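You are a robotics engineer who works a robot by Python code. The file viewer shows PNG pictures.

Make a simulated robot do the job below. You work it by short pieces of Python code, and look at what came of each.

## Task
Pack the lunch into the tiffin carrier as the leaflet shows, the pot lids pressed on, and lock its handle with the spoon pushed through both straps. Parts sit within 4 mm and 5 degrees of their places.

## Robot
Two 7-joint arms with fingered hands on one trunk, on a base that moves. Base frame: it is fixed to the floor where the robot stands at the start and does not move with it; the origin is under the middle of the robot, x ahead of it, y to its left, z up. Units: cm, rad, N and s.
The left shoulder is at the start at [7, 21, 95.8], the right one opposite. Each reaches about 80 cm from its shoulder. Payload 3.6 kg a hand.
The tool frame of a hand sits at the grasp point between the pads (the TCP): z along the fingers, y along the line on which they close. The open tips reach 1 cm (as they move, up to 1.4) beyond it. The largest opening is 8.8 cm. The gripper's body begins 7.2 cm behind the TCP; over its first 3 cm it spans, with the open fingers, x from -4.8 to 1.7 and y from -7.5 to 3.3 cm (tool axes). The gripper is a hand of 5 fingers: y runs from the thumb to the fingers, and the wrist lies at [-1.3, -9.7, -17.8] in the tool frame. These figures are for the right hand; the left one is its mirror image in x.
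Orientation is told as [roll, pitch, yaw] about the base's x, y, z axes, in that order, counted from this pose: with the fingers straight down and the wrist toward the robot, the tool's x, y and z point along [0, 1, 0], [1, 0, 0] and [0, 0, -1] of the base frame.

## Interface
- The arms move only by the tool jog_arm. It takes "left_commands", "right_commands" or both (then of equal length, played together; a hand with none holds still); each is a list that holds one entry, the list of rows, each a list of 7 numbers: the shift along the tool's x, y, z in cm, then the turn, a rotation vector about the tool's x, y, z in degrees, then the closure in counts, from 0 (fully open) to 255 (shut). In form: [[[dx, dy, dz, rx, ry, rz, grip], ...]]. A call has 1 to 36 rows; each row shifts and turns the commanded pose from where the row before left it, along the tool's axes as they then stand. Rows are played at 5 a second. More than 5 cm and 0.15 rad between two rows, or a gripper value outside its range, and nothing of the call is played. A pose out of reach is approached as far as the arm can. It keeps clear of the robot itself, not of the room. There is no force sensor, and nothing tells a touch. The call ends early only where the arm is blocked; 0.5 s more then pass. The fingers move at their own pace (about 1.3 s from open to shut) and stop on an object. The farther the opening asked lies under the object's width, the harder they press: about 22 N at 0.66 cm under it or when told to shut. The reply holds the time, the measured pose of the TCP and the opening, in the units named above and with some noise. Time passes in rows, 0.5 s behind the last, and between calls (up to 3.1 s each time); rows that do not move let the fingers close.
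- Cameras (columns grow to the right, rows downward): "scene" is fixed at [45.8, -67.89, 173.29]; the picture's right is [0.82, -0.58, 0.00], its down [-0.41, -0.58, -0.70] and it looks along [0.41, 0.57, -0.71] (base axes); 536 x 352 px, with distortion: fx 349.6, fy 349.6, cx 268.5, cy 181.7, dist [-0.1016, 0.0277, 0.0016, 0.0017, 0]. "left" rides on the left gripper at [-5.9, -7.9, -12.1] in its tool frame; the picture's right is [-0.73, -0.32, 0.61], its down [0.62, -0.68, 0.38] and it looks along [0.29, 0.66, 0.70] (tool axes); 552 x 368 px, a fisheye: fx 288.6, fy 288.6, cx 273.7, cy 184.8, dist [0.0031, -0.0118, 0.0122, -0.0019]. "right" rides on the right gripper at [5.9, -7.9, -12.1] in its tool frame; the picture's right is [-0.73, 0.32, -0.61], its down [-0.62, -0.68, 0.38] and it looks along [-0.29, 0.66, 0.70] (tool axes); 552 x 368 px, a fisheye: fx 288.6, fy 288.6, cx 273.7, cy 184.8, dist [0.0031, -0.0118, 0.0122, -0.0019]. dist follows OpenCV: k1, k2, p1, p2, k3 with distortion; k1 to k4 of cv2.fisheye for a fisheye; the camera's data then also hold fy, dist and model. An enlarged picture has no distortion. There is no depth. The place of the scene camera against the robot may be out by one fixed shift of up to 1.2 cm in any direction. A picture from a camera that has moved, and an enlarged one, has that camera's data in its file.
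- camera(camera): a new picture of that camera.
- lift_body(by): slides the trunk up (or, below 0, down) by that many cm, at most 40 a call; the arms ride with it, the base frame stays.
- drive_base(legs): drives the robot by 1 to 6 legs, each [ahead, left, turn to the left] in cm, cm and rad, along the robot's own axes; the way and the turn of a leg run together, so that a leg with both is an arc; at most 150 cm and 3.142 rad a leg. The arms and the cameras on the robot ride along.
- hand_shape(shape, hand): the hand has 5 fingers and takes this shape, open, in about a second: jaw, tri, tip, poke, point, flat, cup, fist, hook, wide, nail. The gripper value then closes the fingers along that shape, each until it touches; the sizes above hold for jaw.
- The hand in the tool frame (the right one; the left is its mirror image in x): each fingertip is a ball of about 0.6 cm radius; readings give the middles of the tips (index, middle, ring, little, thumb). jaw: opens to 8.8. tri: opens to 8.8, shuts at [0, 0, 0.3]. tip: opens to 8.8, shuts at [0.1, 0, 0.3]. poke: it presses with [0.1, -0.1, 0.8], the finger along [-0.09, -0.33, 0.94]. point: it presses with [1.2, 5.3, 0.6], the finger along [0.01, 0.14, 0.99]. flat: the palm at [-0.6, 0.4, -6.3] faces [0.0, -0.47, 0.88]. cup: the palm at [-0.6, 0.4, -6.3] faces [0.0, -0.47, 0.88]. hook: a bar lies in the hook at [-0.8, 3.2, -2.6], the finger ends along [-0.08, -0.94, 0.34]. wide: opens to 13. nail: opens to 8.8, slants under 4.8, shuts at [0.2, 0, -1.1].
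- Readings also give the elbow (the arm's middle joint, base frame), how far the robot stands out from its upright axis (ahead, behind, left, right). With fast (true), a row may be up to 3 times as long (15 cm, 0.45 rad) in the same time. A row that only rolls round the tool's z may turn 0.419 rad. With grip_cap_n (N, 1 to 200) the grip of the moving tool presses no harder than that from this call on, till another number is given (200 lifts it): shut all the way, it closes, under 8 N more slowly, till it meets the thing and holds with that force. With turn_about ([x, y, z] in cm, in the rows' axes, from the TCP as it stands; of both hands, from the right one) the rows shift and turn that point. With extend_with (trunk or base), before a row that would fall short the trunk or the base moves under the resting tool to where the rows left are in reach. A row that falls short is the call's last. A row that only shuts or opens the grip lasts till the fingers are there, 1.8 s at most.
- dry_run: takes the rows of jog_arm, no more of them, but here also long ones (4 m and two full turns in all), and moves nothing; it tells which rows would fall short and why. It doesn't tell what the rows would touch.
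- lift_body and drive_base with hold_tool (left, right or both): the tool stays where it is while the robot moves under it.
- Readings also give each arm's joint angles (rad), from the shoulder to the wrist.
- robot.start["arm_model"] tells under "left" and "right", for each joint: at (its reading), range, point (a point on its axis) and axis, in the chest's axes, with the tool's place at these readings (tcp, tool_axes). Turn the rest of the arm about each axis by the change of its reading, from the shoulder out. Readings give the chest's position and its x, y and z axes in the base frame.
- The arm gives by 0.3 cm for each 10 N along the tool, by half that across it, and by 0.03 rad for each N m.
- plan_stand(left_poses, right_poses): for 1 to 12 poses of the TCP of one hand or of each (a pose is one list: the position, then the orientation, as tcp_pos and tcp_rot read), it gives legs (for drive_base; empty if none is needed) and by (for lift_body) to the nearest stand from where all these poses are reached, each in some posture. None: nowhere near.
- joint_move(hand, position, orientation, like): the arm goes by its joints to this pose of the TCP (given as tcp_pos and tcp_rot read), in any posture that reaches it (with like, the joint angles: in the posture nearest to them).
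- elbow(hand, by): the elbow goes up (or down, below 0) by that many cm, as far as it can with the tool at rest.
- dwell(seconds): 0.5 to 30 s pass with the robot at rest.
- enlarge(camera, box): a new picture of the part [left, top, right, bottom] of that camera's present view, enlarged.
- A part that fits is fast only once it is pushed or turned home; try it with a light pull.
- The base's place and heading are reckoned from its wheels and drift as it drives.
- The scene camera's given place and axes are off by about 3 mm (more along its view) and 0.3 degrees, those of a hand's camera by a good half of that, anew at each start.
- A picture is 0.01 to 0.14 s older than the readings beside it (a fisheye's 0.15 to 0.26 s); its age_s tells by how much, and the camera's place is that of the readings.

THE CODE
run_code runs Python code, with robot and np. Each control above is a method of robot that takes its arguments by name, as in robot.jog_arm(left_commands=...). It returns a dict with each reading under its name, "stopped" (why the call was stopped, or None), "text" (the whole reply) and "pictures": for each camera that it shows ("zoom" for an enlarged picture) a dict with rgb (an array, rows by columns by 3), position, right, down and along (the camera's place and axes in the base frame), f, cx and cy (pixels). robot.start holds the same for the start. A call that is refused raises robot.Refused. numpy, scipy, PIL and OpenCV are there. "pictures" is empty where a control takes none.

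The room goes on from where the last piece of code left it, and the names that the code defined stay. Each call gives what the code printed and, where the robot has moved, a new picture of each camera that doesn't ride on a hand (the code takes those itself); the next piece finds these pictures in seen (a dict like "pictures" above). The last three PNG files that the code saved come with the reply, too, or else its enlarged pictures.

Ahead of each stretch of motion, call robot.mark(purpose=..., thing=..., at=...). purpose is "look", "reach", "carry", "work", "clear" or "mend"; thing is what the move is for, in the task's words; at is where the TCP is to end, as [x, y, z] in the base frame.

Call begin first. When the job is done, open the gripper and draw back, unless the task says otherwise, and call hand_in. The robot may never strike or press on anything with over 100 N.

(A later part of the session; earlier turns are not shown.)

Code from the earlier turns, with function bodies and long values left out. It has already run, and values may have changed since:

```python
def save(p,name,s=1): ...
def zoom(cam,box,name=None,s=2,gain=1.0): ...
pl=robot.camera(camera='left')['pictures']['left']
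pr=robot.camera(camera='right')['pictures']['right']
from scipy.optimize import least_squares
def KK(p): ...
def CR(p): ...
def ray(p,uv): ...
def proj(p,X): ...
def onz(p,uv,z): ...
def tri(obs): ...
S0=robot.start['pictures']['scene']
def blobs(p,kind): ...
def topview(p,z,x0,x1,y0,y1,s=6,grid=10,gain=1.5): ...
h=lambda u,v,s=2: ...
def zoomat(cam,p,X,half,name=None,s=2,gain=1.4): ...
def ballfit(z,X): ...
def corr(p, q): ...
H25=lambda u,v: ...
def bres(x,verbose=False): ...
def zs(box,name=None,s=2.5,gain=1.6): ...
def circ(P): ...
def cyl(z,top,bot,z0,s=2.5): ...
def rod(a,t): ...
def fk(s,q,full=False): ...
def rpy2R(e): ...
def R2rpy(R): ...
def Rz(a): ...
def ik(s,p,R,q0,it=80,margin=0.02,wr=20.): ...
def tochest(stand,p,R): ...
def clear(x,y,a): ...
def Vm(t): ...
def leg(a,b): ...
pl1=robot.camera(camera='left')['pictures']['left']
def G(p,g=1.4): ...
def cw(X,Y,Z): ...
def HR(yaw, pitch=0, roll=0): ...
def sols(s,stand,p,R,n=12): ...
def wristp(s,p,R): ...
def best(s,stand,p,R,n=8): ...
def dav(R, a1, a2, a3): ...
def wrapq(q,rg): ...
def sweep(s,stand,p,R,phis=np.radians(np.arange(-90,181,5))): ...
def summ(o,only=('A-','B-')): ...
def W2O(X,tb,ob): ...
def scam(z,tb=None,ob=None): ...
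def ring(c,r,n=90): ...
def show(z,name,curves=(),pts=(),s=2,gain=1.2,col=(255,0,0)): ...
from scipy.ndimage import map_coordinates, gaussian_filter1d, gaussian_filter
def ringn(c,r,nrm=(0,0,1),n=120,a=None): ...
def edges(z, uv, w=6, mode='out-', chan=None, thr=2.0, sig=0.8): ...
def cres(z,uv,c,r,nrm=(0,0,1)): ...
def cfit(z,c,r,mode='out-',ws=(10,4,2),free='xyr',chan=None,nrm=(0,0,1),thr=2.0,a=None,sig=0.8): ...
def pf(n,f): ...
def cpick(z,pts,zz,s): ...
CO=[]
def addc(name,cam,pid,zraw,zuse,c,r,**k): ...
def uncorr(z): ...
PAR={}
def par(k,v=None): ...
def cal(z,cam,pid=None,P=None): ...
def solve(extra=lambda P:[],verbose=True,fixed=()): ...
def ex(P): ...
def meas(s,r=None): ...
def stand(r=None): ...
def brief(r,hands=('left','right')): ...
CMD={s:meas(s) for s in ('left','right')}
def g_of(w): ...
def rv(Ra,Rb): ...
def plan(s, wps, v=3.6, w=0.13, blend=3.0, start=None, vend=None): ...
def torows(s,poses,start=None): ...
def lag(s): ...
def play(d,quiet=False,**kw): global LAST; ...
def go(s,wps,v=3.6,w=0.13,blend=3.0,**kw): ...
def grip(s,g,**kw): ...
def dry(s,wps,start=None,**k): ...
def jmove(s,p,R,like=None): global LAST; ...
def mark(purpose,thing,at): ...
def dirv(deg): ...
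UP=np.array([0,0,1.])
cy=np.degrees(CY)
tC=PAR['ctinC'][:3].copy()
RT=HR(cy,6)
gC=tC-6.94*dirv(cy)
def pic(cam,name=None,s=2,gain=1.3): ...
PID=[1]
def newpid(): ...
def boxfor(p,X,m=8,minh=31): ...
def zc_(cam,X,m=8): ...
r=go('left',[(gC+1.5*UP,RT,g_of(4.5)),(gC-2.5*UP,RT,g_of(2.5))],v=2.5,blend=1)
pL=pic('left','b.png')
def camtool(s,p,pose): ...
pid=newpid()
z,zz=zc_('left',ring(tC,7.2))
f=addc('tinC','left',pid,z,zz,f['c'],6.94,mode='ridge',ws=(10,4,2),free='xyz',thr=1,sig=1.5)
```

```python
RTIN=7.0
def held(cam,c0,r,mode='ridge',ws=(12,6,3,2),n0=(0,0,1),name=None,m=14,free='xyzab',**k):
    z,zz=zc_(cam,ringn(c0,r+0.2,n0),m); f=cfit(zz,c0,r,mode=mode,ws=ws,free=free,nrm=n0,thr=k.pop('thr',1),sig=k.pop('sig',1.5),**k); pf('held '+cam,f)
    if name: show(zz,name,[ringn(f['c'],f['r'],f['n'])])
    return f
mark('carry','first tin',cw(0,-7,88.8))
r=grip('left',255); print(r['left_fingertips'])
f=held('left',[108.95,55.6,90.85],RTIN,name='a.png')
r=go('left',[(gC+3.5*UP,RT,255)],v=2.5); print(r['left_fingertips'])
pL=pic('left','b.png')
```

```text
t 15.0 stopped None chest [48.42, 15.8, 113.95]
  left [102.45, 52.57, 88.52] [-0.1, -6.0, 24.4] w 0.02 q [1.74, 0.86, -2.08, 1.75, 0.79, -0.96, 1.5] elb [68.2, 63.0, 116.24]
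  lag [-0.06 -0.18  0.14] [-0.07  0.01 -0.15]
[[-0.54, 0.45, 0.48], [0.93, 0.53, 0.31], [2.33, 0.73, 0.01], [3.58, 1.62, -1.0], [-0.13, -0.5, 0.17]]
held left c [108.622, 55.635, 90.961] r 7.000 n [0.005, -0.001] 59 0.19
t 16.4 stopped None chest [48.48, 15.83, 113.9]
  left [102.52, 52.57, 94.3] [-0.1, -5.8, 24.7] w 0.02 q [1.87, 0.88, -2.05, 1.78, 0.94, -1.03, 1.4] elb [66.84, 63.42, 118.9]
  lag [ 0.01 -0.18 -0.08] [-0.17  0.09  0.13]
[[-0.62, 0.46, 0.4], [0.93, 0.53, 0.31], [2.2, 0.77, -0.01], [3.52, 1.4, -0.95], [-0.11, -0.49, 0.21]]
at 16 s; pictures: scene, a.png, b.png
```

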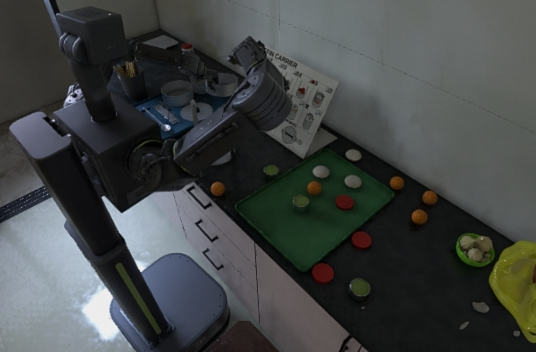

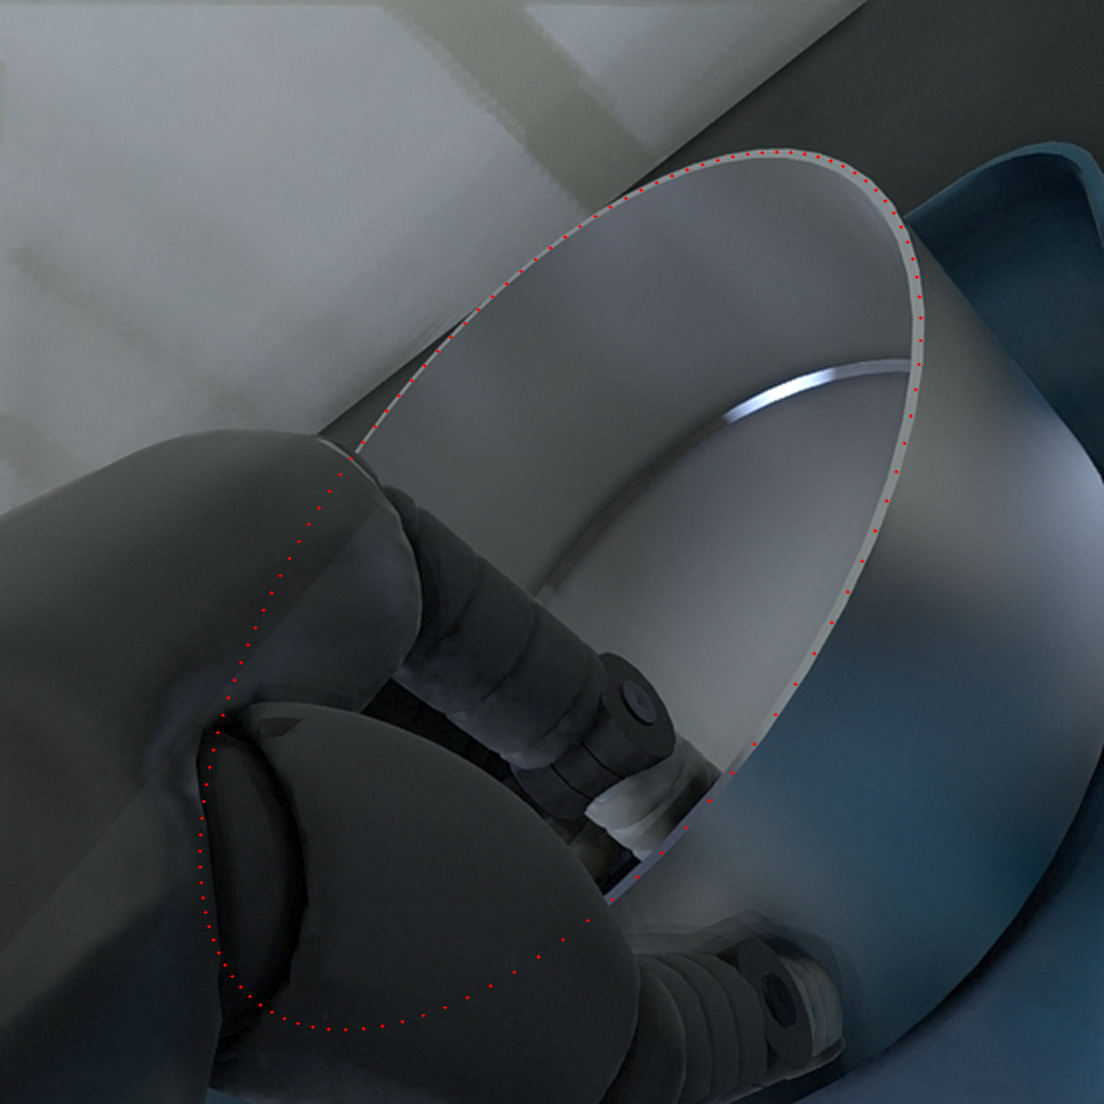

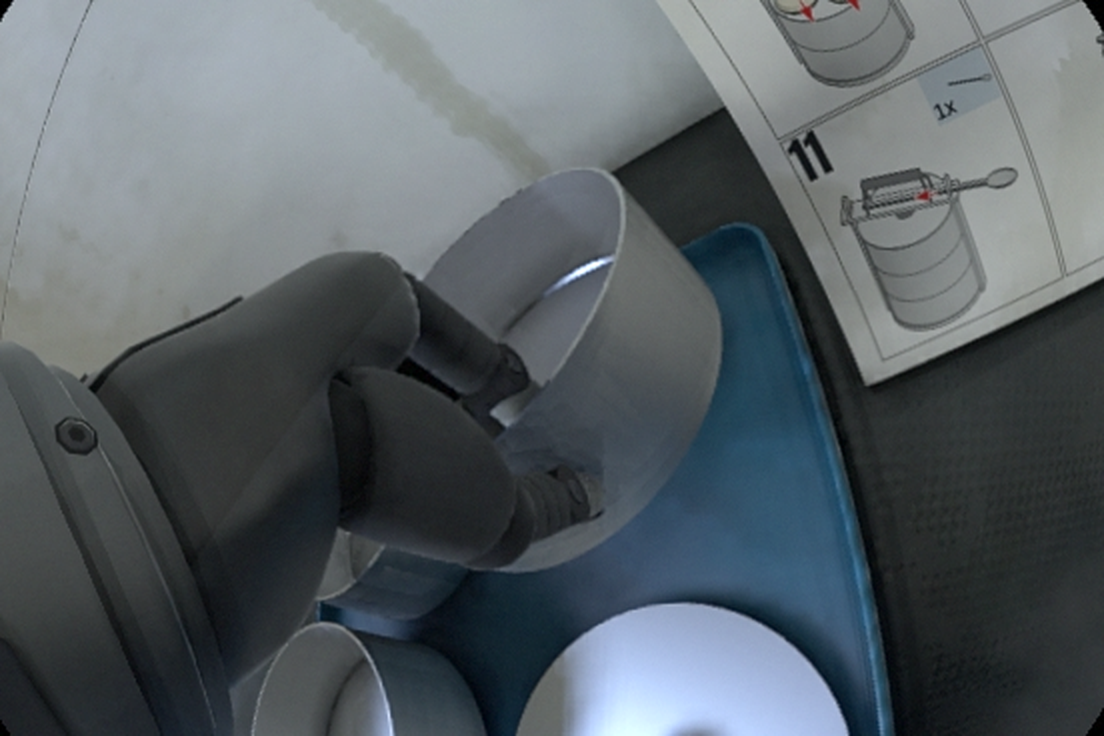

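```python
def pickfit(p,pts,s,c0,r,free='xyzab',n0=(0,0,1)):
    uv=np.array([h(*q,s) for q in pts]); idx=['xyzrab'.index(k) for k in free]; n0=np.array(n0,float); x0=np.r_[c0,r,n0[:2]/n0[2]]
    def f(v):
        x=x0.copy(); x[idx]=v; return np.r_[cres(p,uv,x[:3],x[3],[x[4],x[5],1]),0.2*(x[:3]-c0)]
    o=least_squares(f,x0[idx]); x0[idx]=o.x; n=np.array([x0[4],x0[5],1]); return x0[:3],n/np.linalg.norm(n)
c0,n0=pickfit(cal(pL,'left','x'),[(428,275),(480,220),(540,180),(585,168),(615,185),(624,225),(605,290),(560,365),(510,425)],2,[109,55.6,96],RTIN); print(c0,n0)
f=held('left',c0,RTIN,n0=n0,name='a.png',ws=(6,3,2))
fs=held('scene',f['c'],RTIN,n0=f['n'],name='b.png',ws=(6,3,2),sig=1,free='xyab')
fr=held('right',f['c'],RTIN,n0=f['n'],name='c.png',ws=(6,3,2),sig=1)
def intool(s,f): p,R=CMD[s]; return R.T@(f['c']-p),R.T@f['n']
print(intool('left',f))
```

```text
[109.74  56.84  95.19] [0.11 0.06 0.99]
held left c [108.505, 56.224, 96.071] r 7.000 n [0.134, 0.063] 55 0.36
held scene c [108.298, 55.798, 96.071] r 7.000 n [0.125, 0.072] 78 0.29
held right c [108.964, 56.204, 95.653] r 7.000 n [0.128, 0.074] 81 0.14
(array([ 0.67,  7.04, -0.96]), array([ 0.  ,  0.25, -0.97]))
at 16 s; pictures: a.png, b.png, c.png
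```

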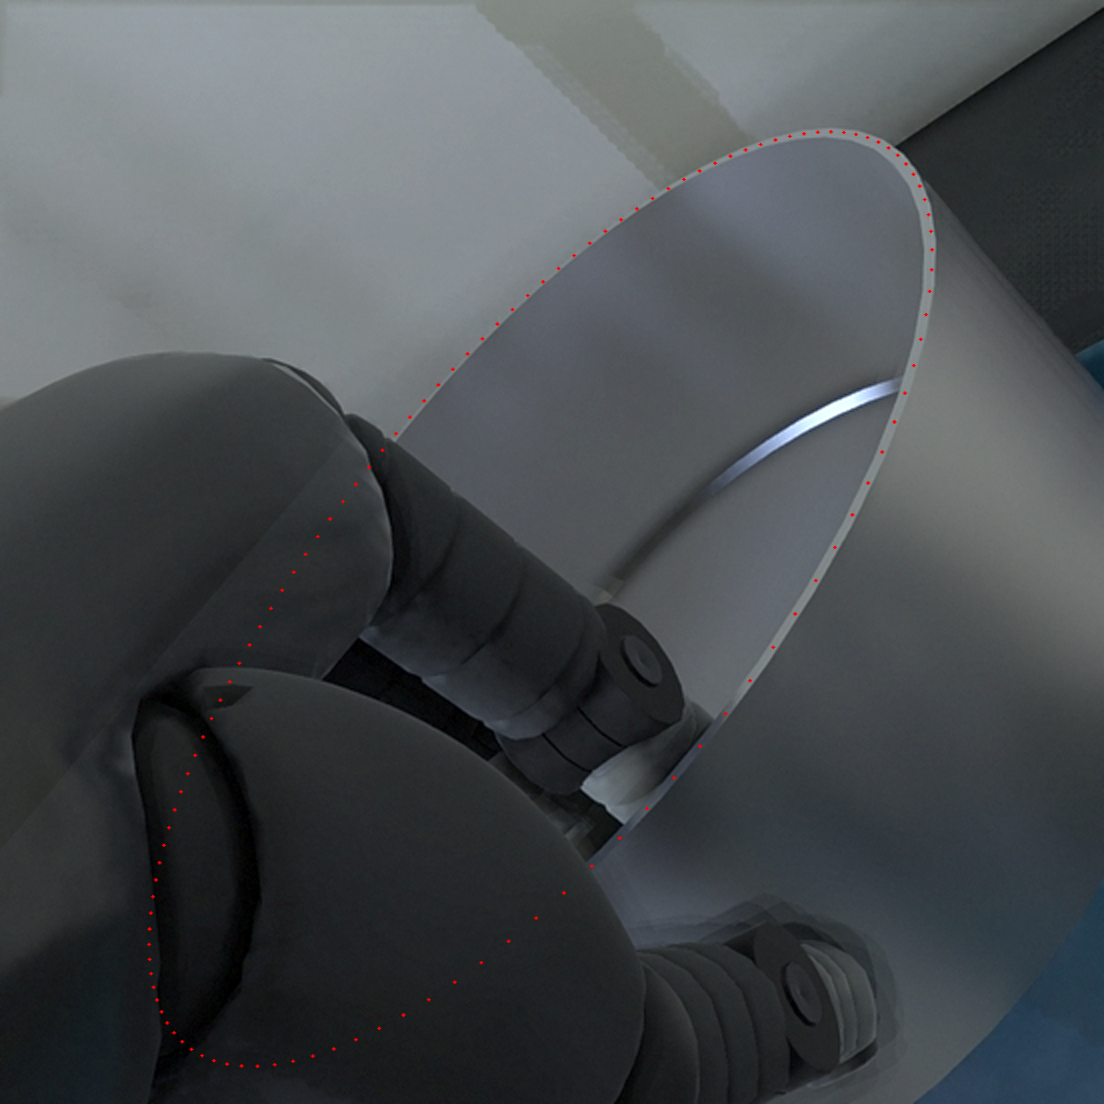

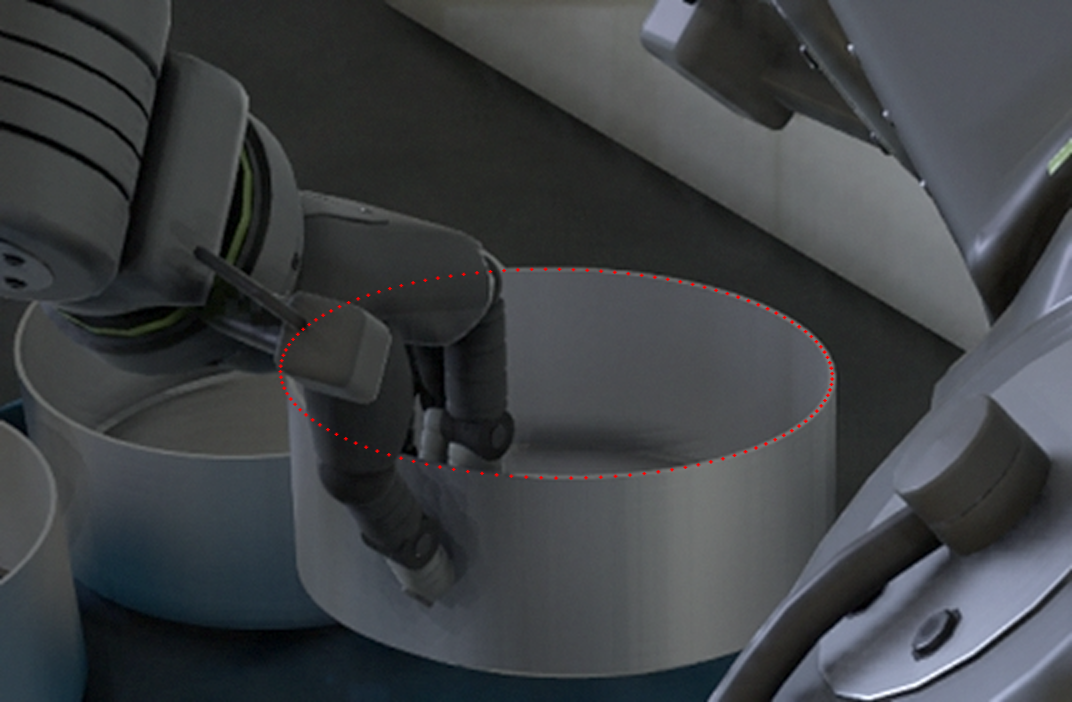

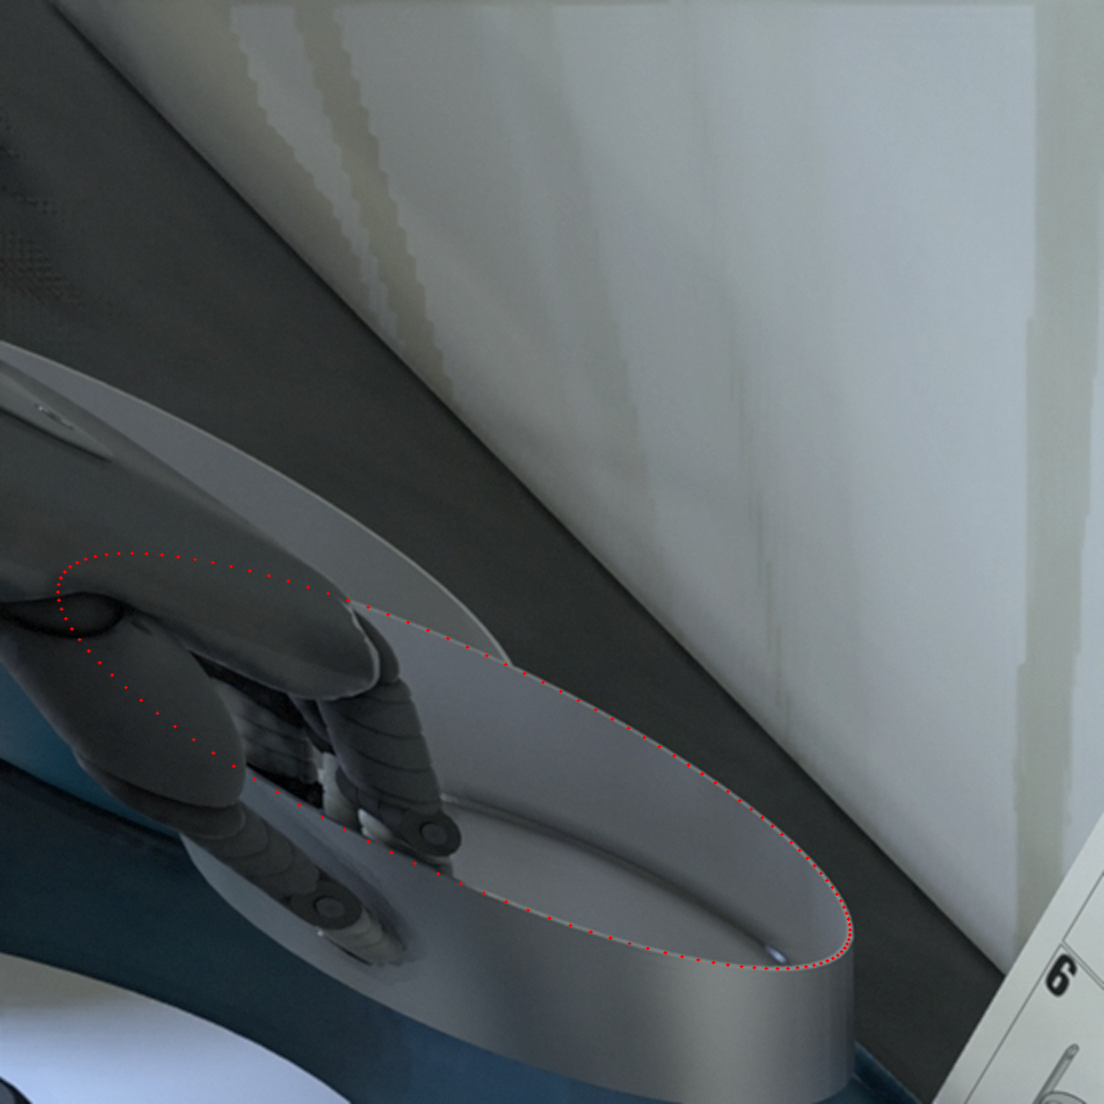

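```python
print('leaf top',tri([(cal(S0,'scene'),[259.3,45.5]),(cal(pl1,'left',1),[308.5,10])]))
TIN=intool('left',f)
def tinpose(c,R): return np.array(c)-R@TIN[0]
for pit in (10,12,14):
    R=HR(cy,pit); print(pit,R@TIN[1])
    dry('left',[(np.array([98,50,104]),HR(cy,9)),(np.array([91,40,111.5]),R),(tinpose(cw(0,4,114),R),R),(tinpose(cw(0,4,93),R),R),(tinpose(cw(0,0,92.5),R),R),(tinpose(cw(0,0,91),R),R)])
```

```text
leaf top (array([122.22,  46.35, 111.17]), array([0.42, 0.42]))
10 [0.07 0.03 1.  ]
dry: every row is in reach
left fingertips at the last pose, as now bent (base frame): [[82.4, 22.5, 88.5], [81.7, 23.8, 88.6], [81.3, 25.2, 88.9], [81.2, 26.6, 90.0], [81.2, 22.5, 88.5]]
12 [0.04 0.02 1.  ]
dry: every row is in reach
left fingertips at the last pose, as now bent (base frame): [[82.4, 22.5, 88.3], [81.8, 23.9, 88.4], [81.3, 25.2, 88.7], [81.2, 26.6, 89.9], [81.3, 22.5, 88.3]]
14 [0.01 0.01 1.  ]
dry: every row is in reach
left fingertips at the last pose, as now bent (base frame): [[82.5, 22.6, 88.1], [81.9, 23.9, 88.2], [81.4, 25.2, 88.5], [81.3, 26.6, 89.7], [81.4, 22.6, 88.0]]
at 16 s; pictures: scene
```

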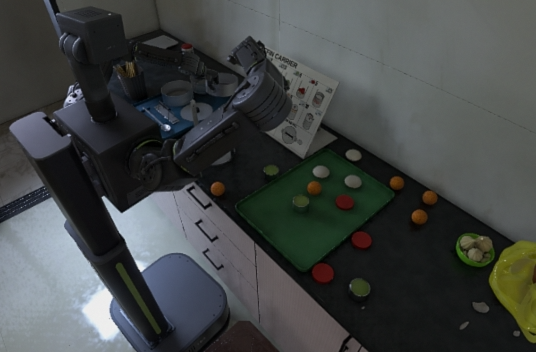

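```python
R14=HR(cy,14)
r=go('left',[([98,50,104],HR(cy,10)),([91,40,111.8],R14),(tinpose(cw(0,4.3,113.5),R14),R14)],v=3.0,blend=4)
def expect(s,T): p,R=CMD[s]; return p+R@T[0],R@T[1]
c0,n0=expect('left',TIN); print(c0,n0)
f=held('left',c0,RTIN,n0=n0,name='a.png'); print(intool('left',f))
pL=pic('left','b.png'); pR=pic('right','c.png')
```

```text
t 20.6 stopped None chest [48.47, 15.74, 113.83]
  left [85.69, 24.7, 110.81] [0.3, -13.9, 24.6] w 0.02 q [2.71, 0.18, -1.99, 2.28, 1.62, -1.28, 2.16] elb [63.82, 43.76, 141.22]
  lag [ 0.04  0.05 -0.06] [0.25 0.26 0.11]
[ 91.37  28.   113.5 ] [0.01 0.01 1.  ]
held left c [90.293, 27.469, 113.705] r 7.000 n [0.008, 0.071] 27 0.46
(array([ 0.64,  5.92, -1.45]), array([ 0.06,  0.28, -0.96]))
at 21 s; pictures: scene, a.png, b.png, c.png
```

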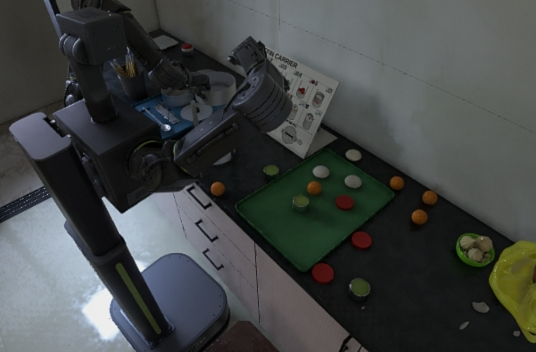

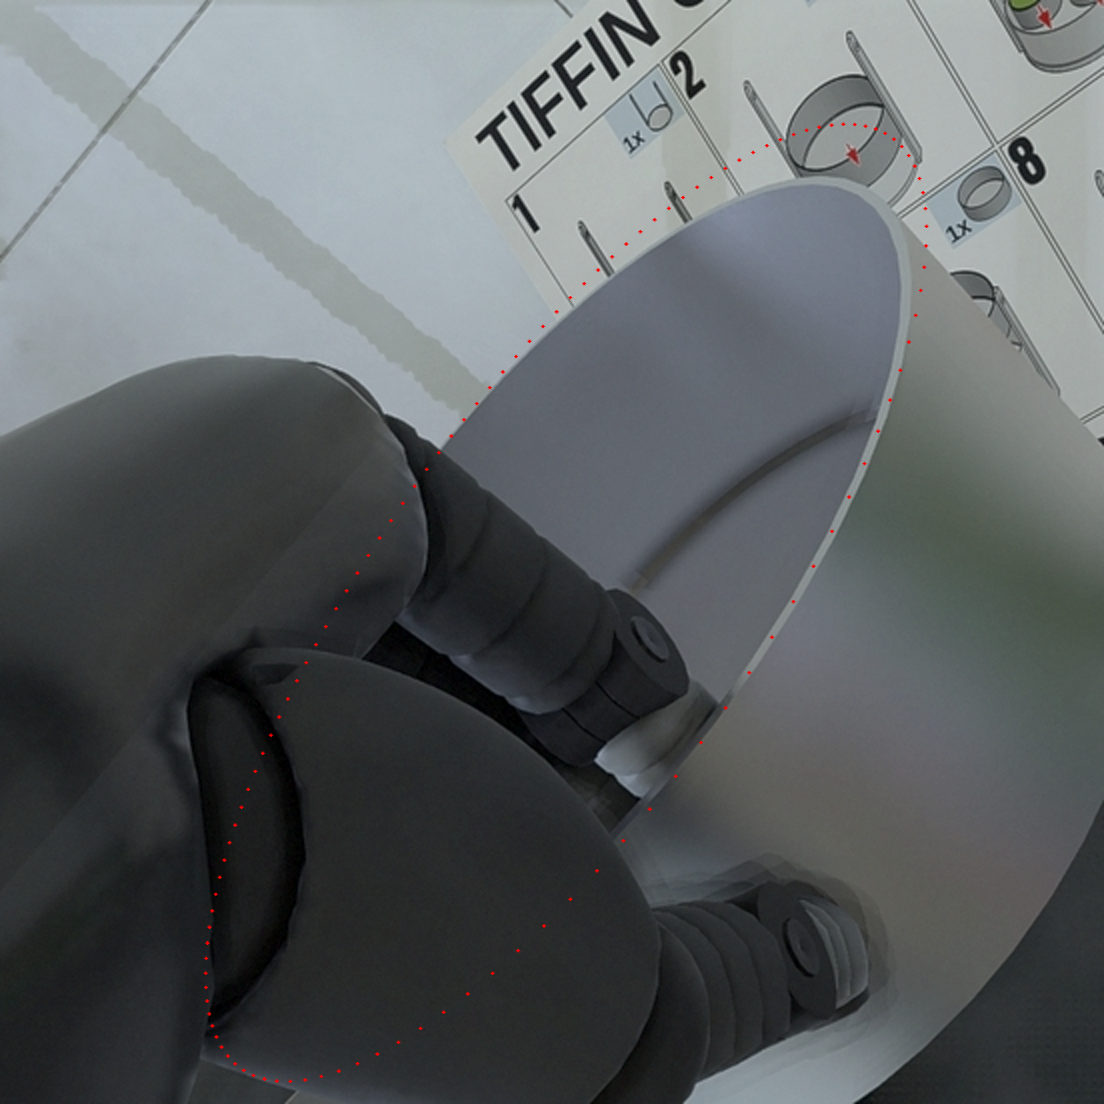

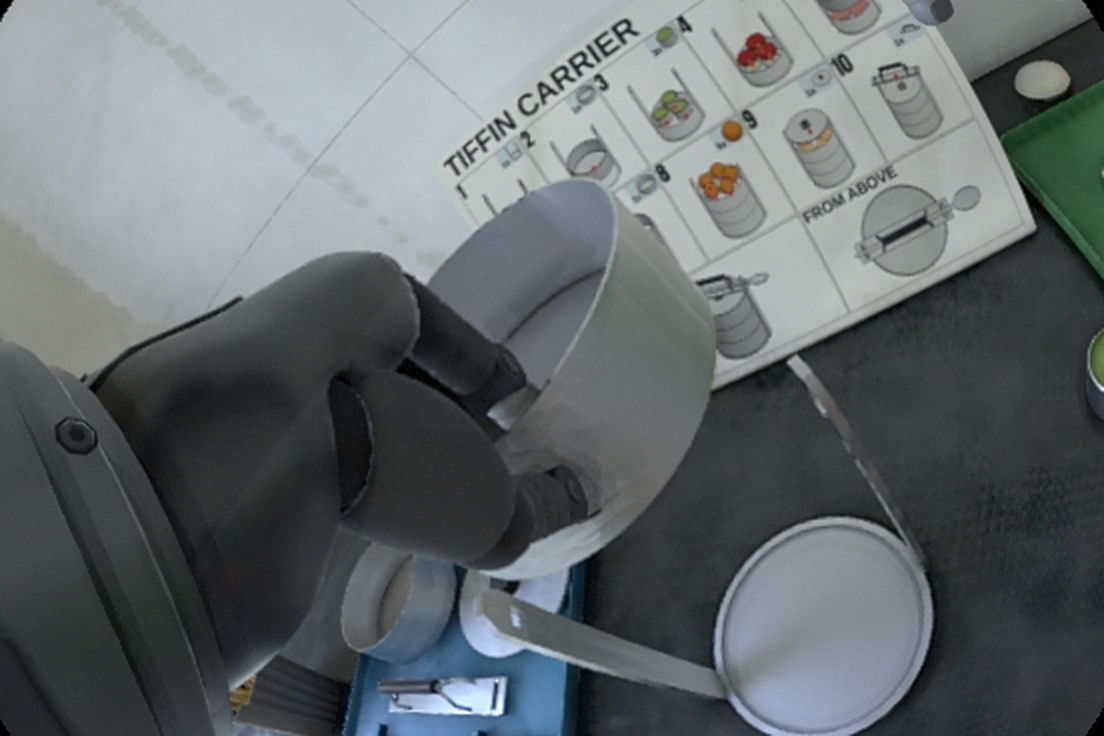

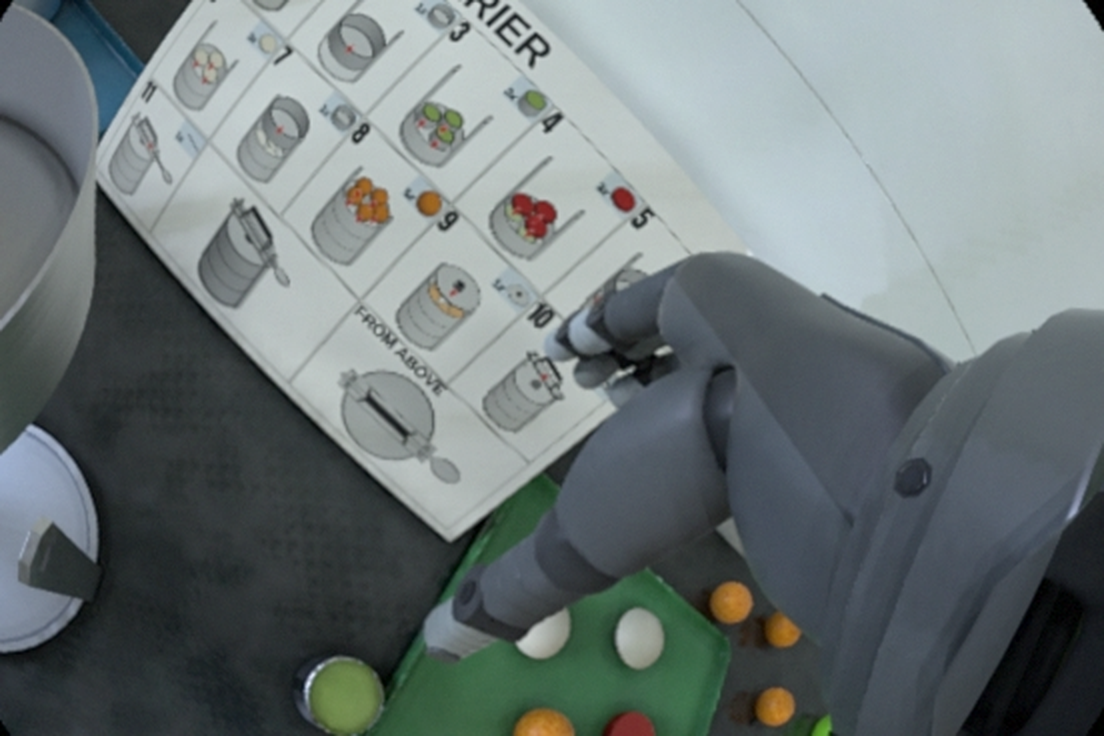

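```python
def ridgemap(z,s=2.0):
    g=z['rgb'].astype(float).mean(2); a=gaussian_filter(g,s,order=(0,2)); b=gaussian_filter(g,s,order=(2,0)); c=gaussian_filter(g,s,order=(1,1))
    l=-((a+b)/2-np.sqrt(((a-b)/2)**2+c**2))*s*s; return np.clip(l,0,8)
def heldtin(s,T,name=None,span=10):
    p,R=CMD[s]; c0,n0=p+R@T[0],R@T[1]; z,zz=zc_(s,ringn(c0,RTIN+0.2,n0),25); M=gaussian_filter(ridgemap(z),1.5); bst=(-1,)
    for a in np.radians(np.arange(-span,span+.1,0.7)):
        for b in np.radians(np.arange(-6,6.1,1.0)):
            for e in np.radians([-4,-2,0,2,4]):
                Rr=rod(R[:,0],a)@rod(n0,b)@rod(R[:,1],e); c=p+Rr@(c0-p); n=Rr@n0; u=proj(zz,ringn(c,RTIN,n,n=60))
                sc=map_coordinates(M,[u[:,1],u[:,0]],order=1).mean()
                if sc>bst[0]: bst=(sc,c,n)
    f=cfit(zz,bst[1],RTIN,mode='ridge',ws=(7,4,2),free='xyzab',nrm=bst[2],thr=1.5,sig=1.5); pf('tin',f)
    if name: show(zz,name,[ringn(f['c'],f['r'],f['n'])])
    return f
f=heldtin('left',TIN,'a.png'); print(intool('left',f))
fs=held('scene',f['c'],RTIN,n0=f['n'],ws=(6,3,2),sig=1,free='xyab')
fr=held('right',f['c'],RTIN,n0=f['n'],ws=(20,10,6,3),sig=2,name='c.png')
pid=newpid(); z,zz=zc_('left',np.r_[ring(PAR['cbase'][:3],7.3),[PAR['ptopL'],PAR['ptopR']]]); zfr=z
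fb=addc('base','left',pid,z,zz,PAR['cbase'][:3],7.23,ws=(6,3,2),free='xyr')
show(zz,'b.png',[ringn(fb['c'],fb['r'])],[PAR['ptopL'],PAR['ptopR']],s=2.4)
```

```text
tin c [93.376, 29.088, 112.319] r 7.000 n [0.012, -0.033] 28 0.24
(array([0.83, 8.96, 0.74]), array([-0.04,  0.24, -0.97]))
held scene c [93.53, 29.088, 112.319] r 7.000 n [-0.006, -0.015] 12 0.55
held right c [91.372, 26.434, 116.056] r 7.000 n [0.083, 0.086] 19 0.43
base left c [87.474, 26.328, 85.468] r 7.270 n [0.0, 0.0] 116 0.11
at 21 s; pictures: a.png, c.png, b.png
```

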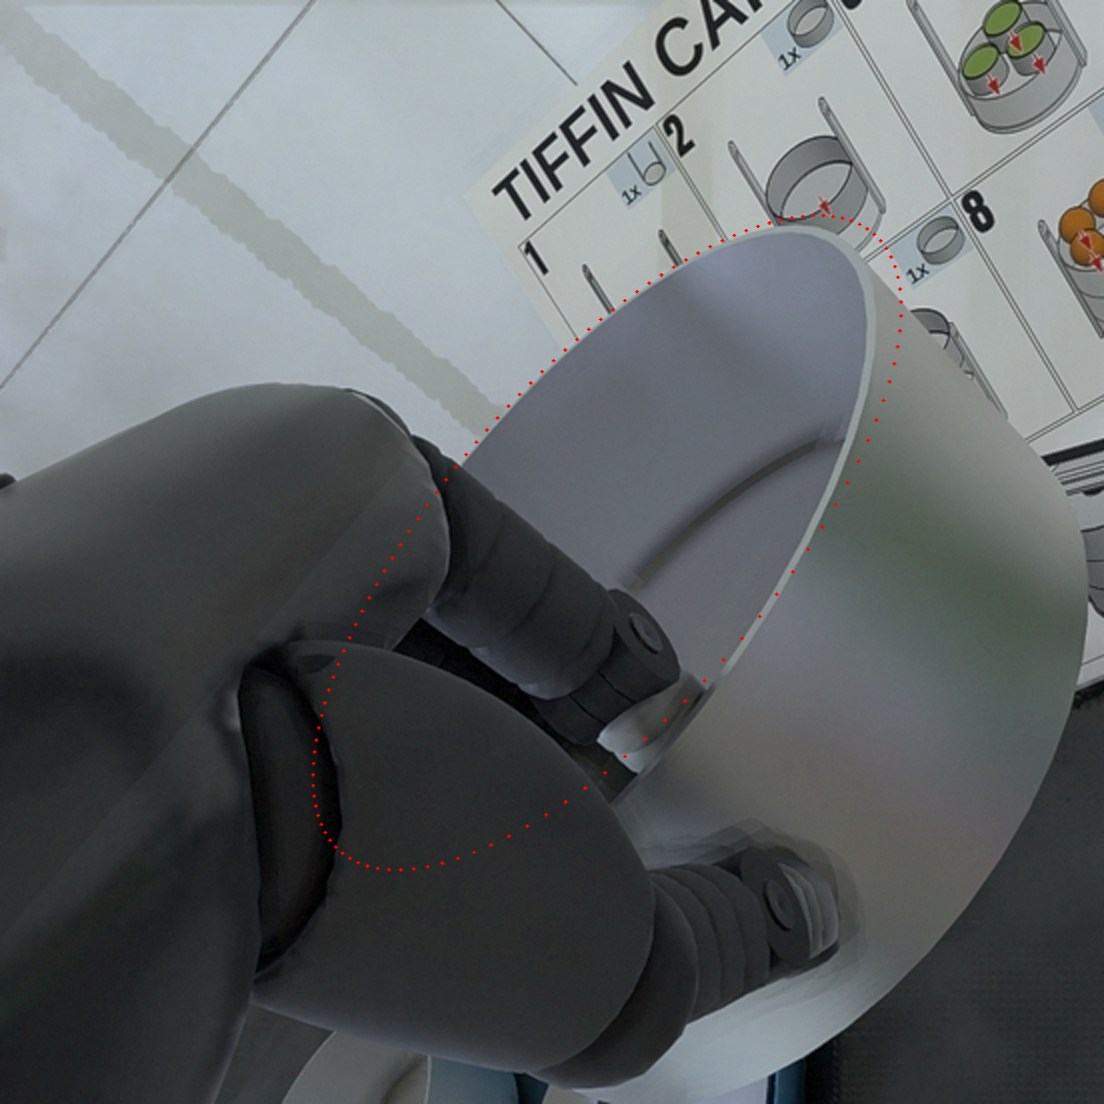

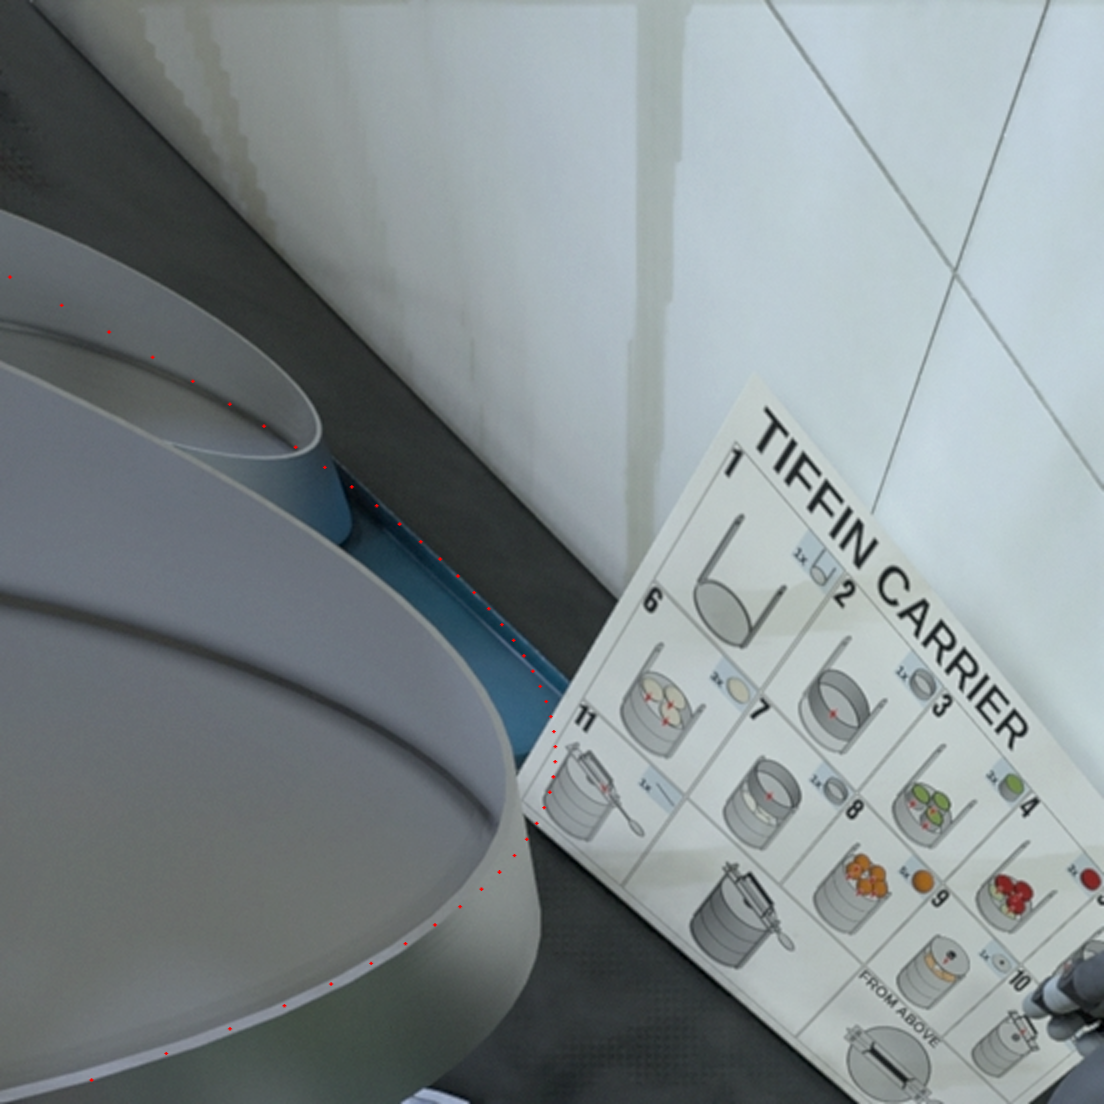

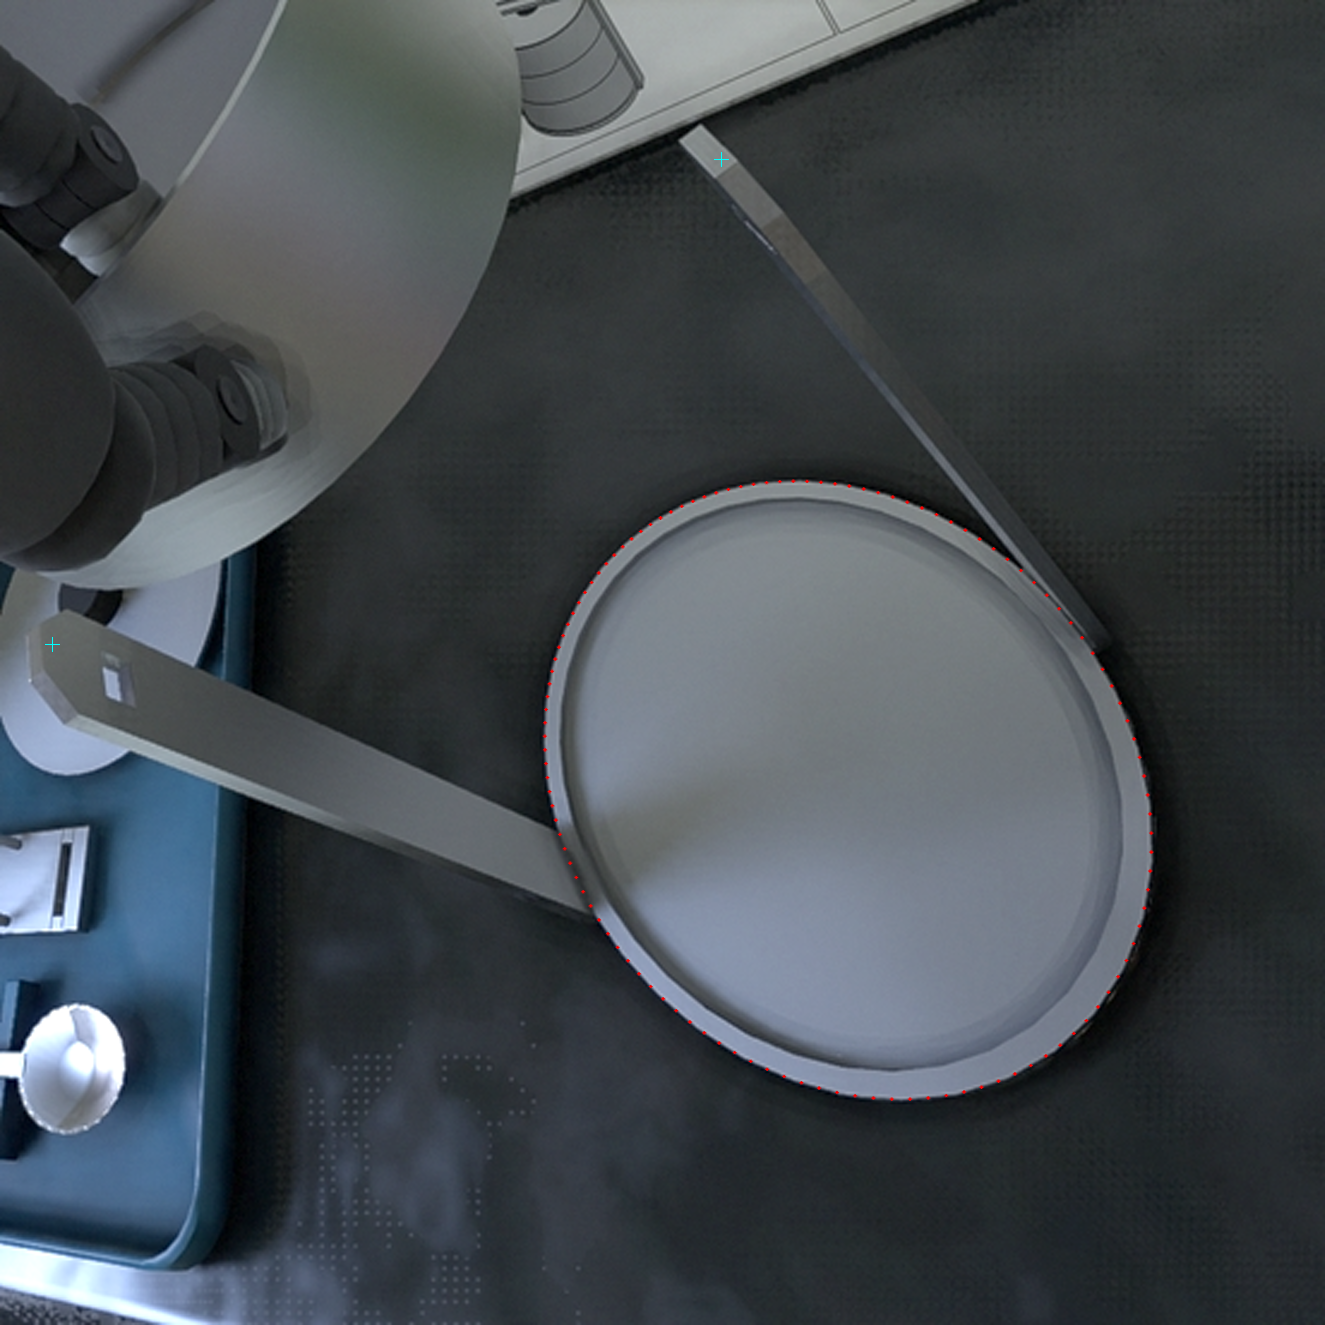

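```python
RIN=6.93
def gradscore(zz,gx,gy,P,sign=1,cap=6):
    u=proj(zz,P); t=np.roll(u,-1,0)-np.roll(u,1,0); nr=np.c_[t[:,1],-t[:,0]]; nr/=np.linalg.norm(nr,axis=1)[:,None]
    if np.mean(((u-u.mean(0))*nr).sum(1))<0: nr=-nr
    g=sign*(map_coordinates(gx,[u[:,1],u[:,0]],order=1)*nr[:,0]+map_coordinates(gy,[u[:,1],u[:,0]],order=1)*nr[:,1])
    return np.clip(g,0,cap).mean()
def grads(z,s=2.0,chan=None):
    g=z['rgb'].astype(float); g=g.mean(2) if chan is None else g@np.array(chan,float); return gaussian_filter(g,s,order=(0,1)),gaussian_filter(g,s,order=(1,0))
def heldtin(s,T,name=None,span=8):
    p,R=CMD[s]; c0,n0=p+R@T[0],R@T[1]; z,zz=zc_(s,ringn(c0,RTIN+0.2,n0),25); gx,gy=grads(z,2.5); bst=(-1,)
    for a in np.radians(np.arange(-span,span+.1,0.6)):
        for b in np.radians(np.arange(-5,5.1,1.0)):
            for e in np.radians([-4,-2,0,2,4]):
                Rr=rod(R[:,0],a)@rod(n0,b)@rod(R[:,1],e); c=p+Rr@(c0-p); n=Rr@n0
                sc=gradscore(zz,gx,gy,ringn(c,RIN,n,n=60),1,3)
                if sc>bst[0]: bst=(sc,c,n,np.degrees([a,b,e]))
    f=cfit(zz,bst[1],RIN,mode='out+',ws=(6,4,2),free='xyzab',nrm=bst[2],thr=1.5,sig=1.0); pf('tin %s'%bst[3],f); f['z']=zz
    if name: show(zz,name,[ringn(f['c'],f['r'],f['n'])])
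    return f
f=heldtin('left',TIN,'a.png'); print(intool('left',f))
fr=held('right',f['c'],RIN,mode='out+',n0=f['n'],ws=(14,8,4,2),sig=1.5,name='c.png',free='xyz')
tops=[h(707,151,2.4),h(40,648,2.4)]; zzf=cal(zfr,'left','x')
print('strap tops',onz(zzf,tops[0],105.8),onz(zzf,tops[1],105.8),PAR['ptopR'],PAR['ptopL'])
```

```text
tin [1.6 5.  2. ] c [91.145, 28.568, 113.133] r 6.930 n [0.014, 0.015] 55 0.22
(array([ 1.28,  6.98, -0.59]), array([ 0.01,  0.26, -0.97]))
held right c [91.854, 28.692, 112.457] r 6.930 n [0.014, 0.015] 49 0.08
strap tops [ 90.86  19.56 105.8 ] [ 84.35  33.23 105.8 ] [ 90.62  19.38 105.8 ] [ 84.42  32.94 105.77]
at 21 s; pictures: a.png, c.png
```

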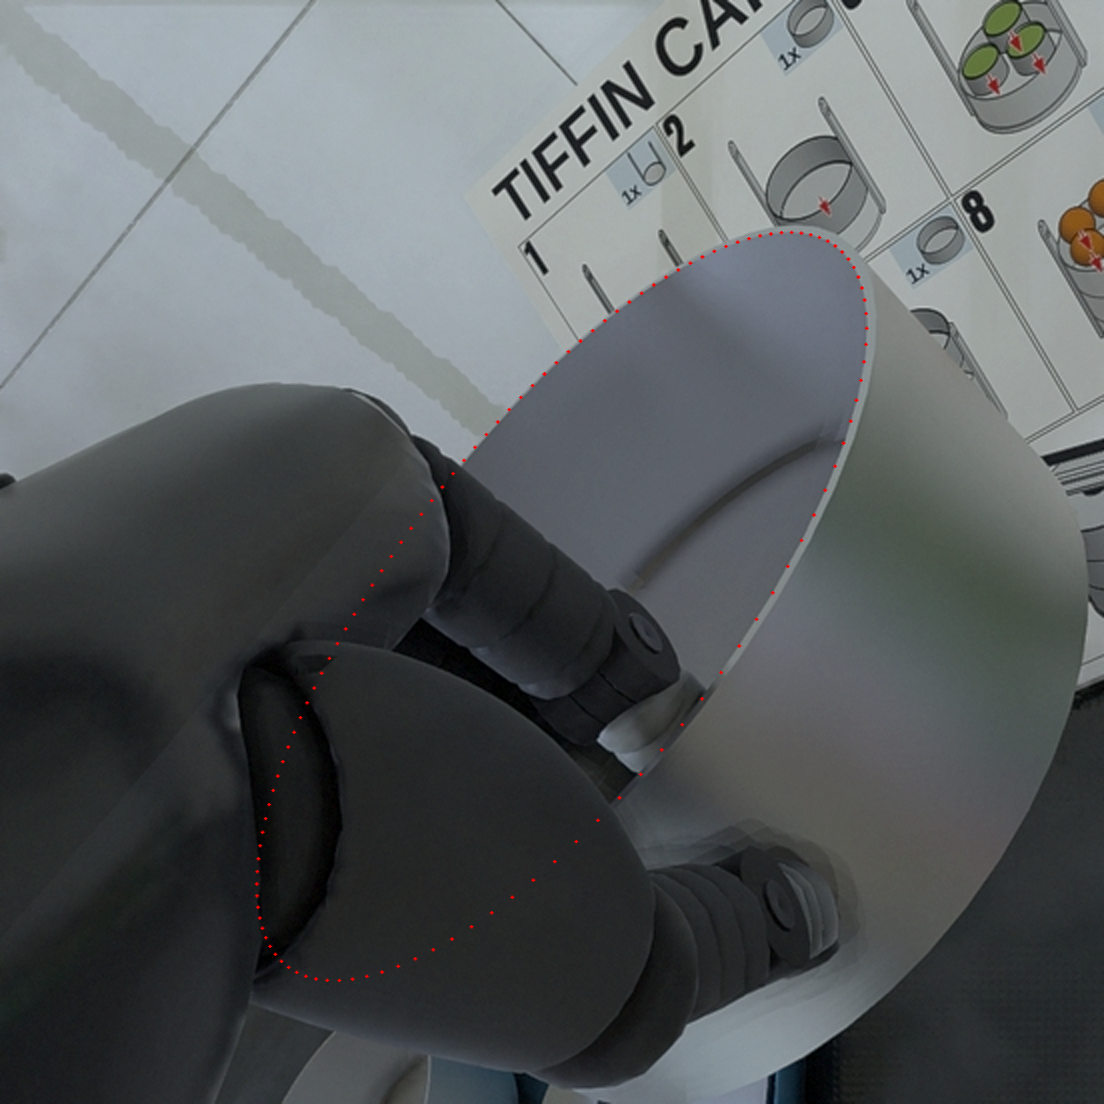

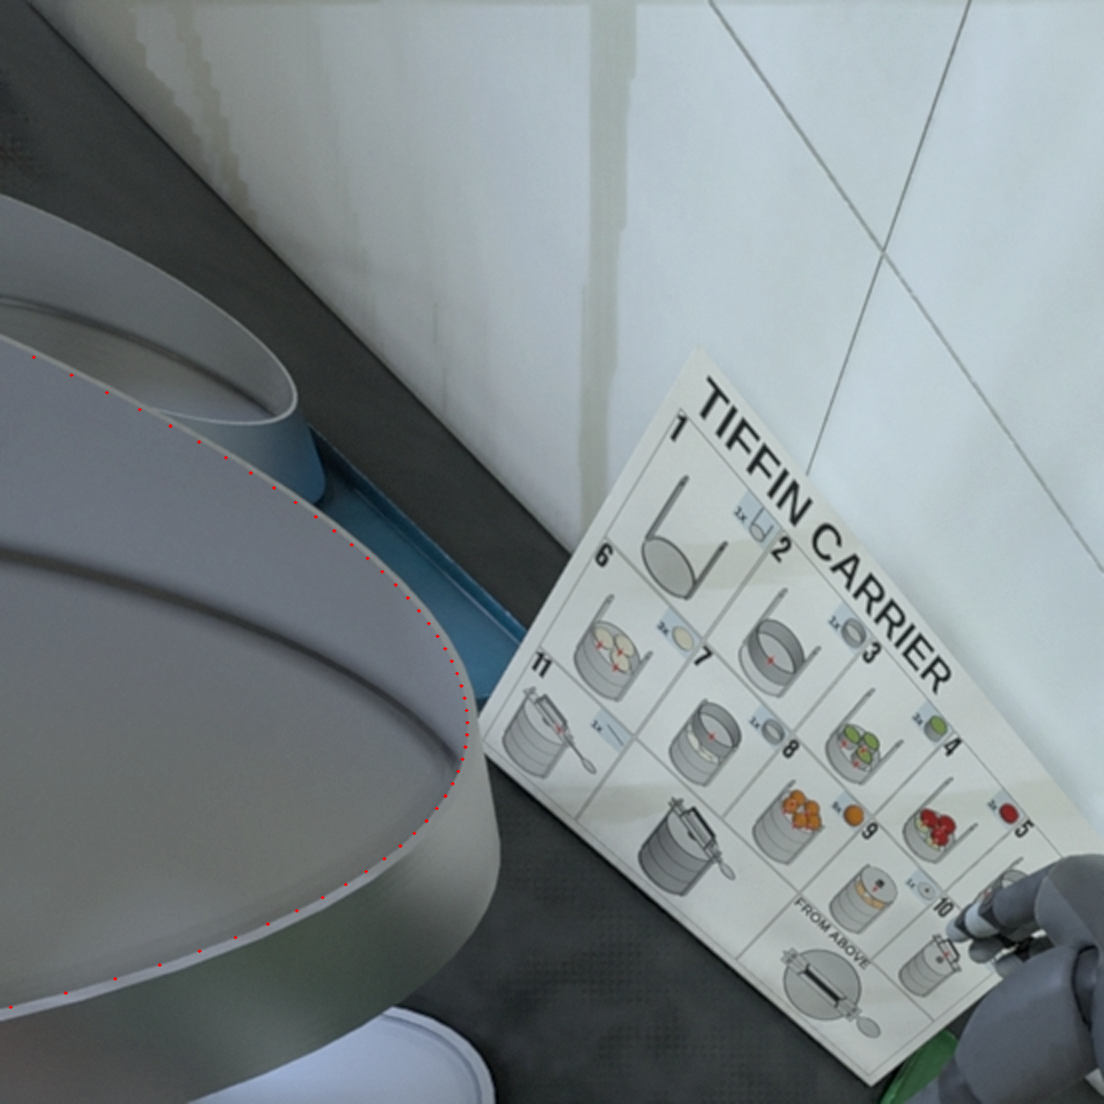

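```python
ZL={}
def held(cam,c0,r,mode='ridge',ws=(12,6,3,2),n0=(0,0,1),name=None,m=14,free='xyzab',**k):
    z,zz=zc_(cam,ringn(c0,r+0.2,n0),m); f=cfit(zz,c0,r,mode=mode,ws=ws,free=free,nrm=n0,thr=k.pop('thr',1),sig=k.pop('sig',1.5),**k); pf('held '+cam,f); f['z']=zz; f['raw']=z
    if name: show(zz,name,[ringn(f['c'],f['r'],f['n'])])
    return f
fr=held('right',fr['c'],RIN,mode='out+',n0=fr['n'],ws=(8,4,2),sig=1.5,free='xyzab')
def joint(fs,c,r,n,free='xyzab'):
    idx=['xyzrab'.index(k) for k in free]; x0=np.r_[c,r,np.array(n[:2])/n[2]]
    def F(v):
        x=x0.copy(); x[idx]=v; return np.concatenate([cres(f['z'],f['uv'],x[:3],x[3],[x[4],x[5],1]) for f in fs])
    o=least_squares(F,x0[idx],loss='soft_l1'); x0[idx]=o.x; n=np.array([x0[4],x0[5],1]); return dict(c=x0[:3],r=x0[3],n=n/np.linalg.norm(n),k=len(o.fun),e=o.fun.std())
pf('joint',joint([f,fr],f['c'],RIN,f['n'])); pf('joint r',joint([f,fr],f['c'],RIN,f['n'],'xyzrab'))
zS,zzS=zc_('scene',ring(f['c']-3*UP,9),5)
show(zzS,'a.png',[ringn(f['c'],7.07,f['n']),ringn(f['c']-5.5*f['n'],7.07,f['n'])],gain=1.6)
z,zz=zc_('left',np.r_[ring(f['c'],7.2),ring(f['c']-6*UP,7.2)],10)
show(zz,'b.png',[ringn(f['c'],7.07,f['n']),ringn(f['c']-5.5*f['n'],7.07,f['n'])],gain=1.3)
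```

```text
held right c [91.839, 28.651, 112.536] r 6.930 n [0.021, 0.015] 49 0.06
joint c [91.625, 28.739, 112.975] r 6.930 n [0.021, 0.0] 104 2.63
joint r c [91.559, 28.922, 112.929] r 7.115 n [0.02, 0.011] 104 2.61
at 21 s; pictures: a.png, b.png
```

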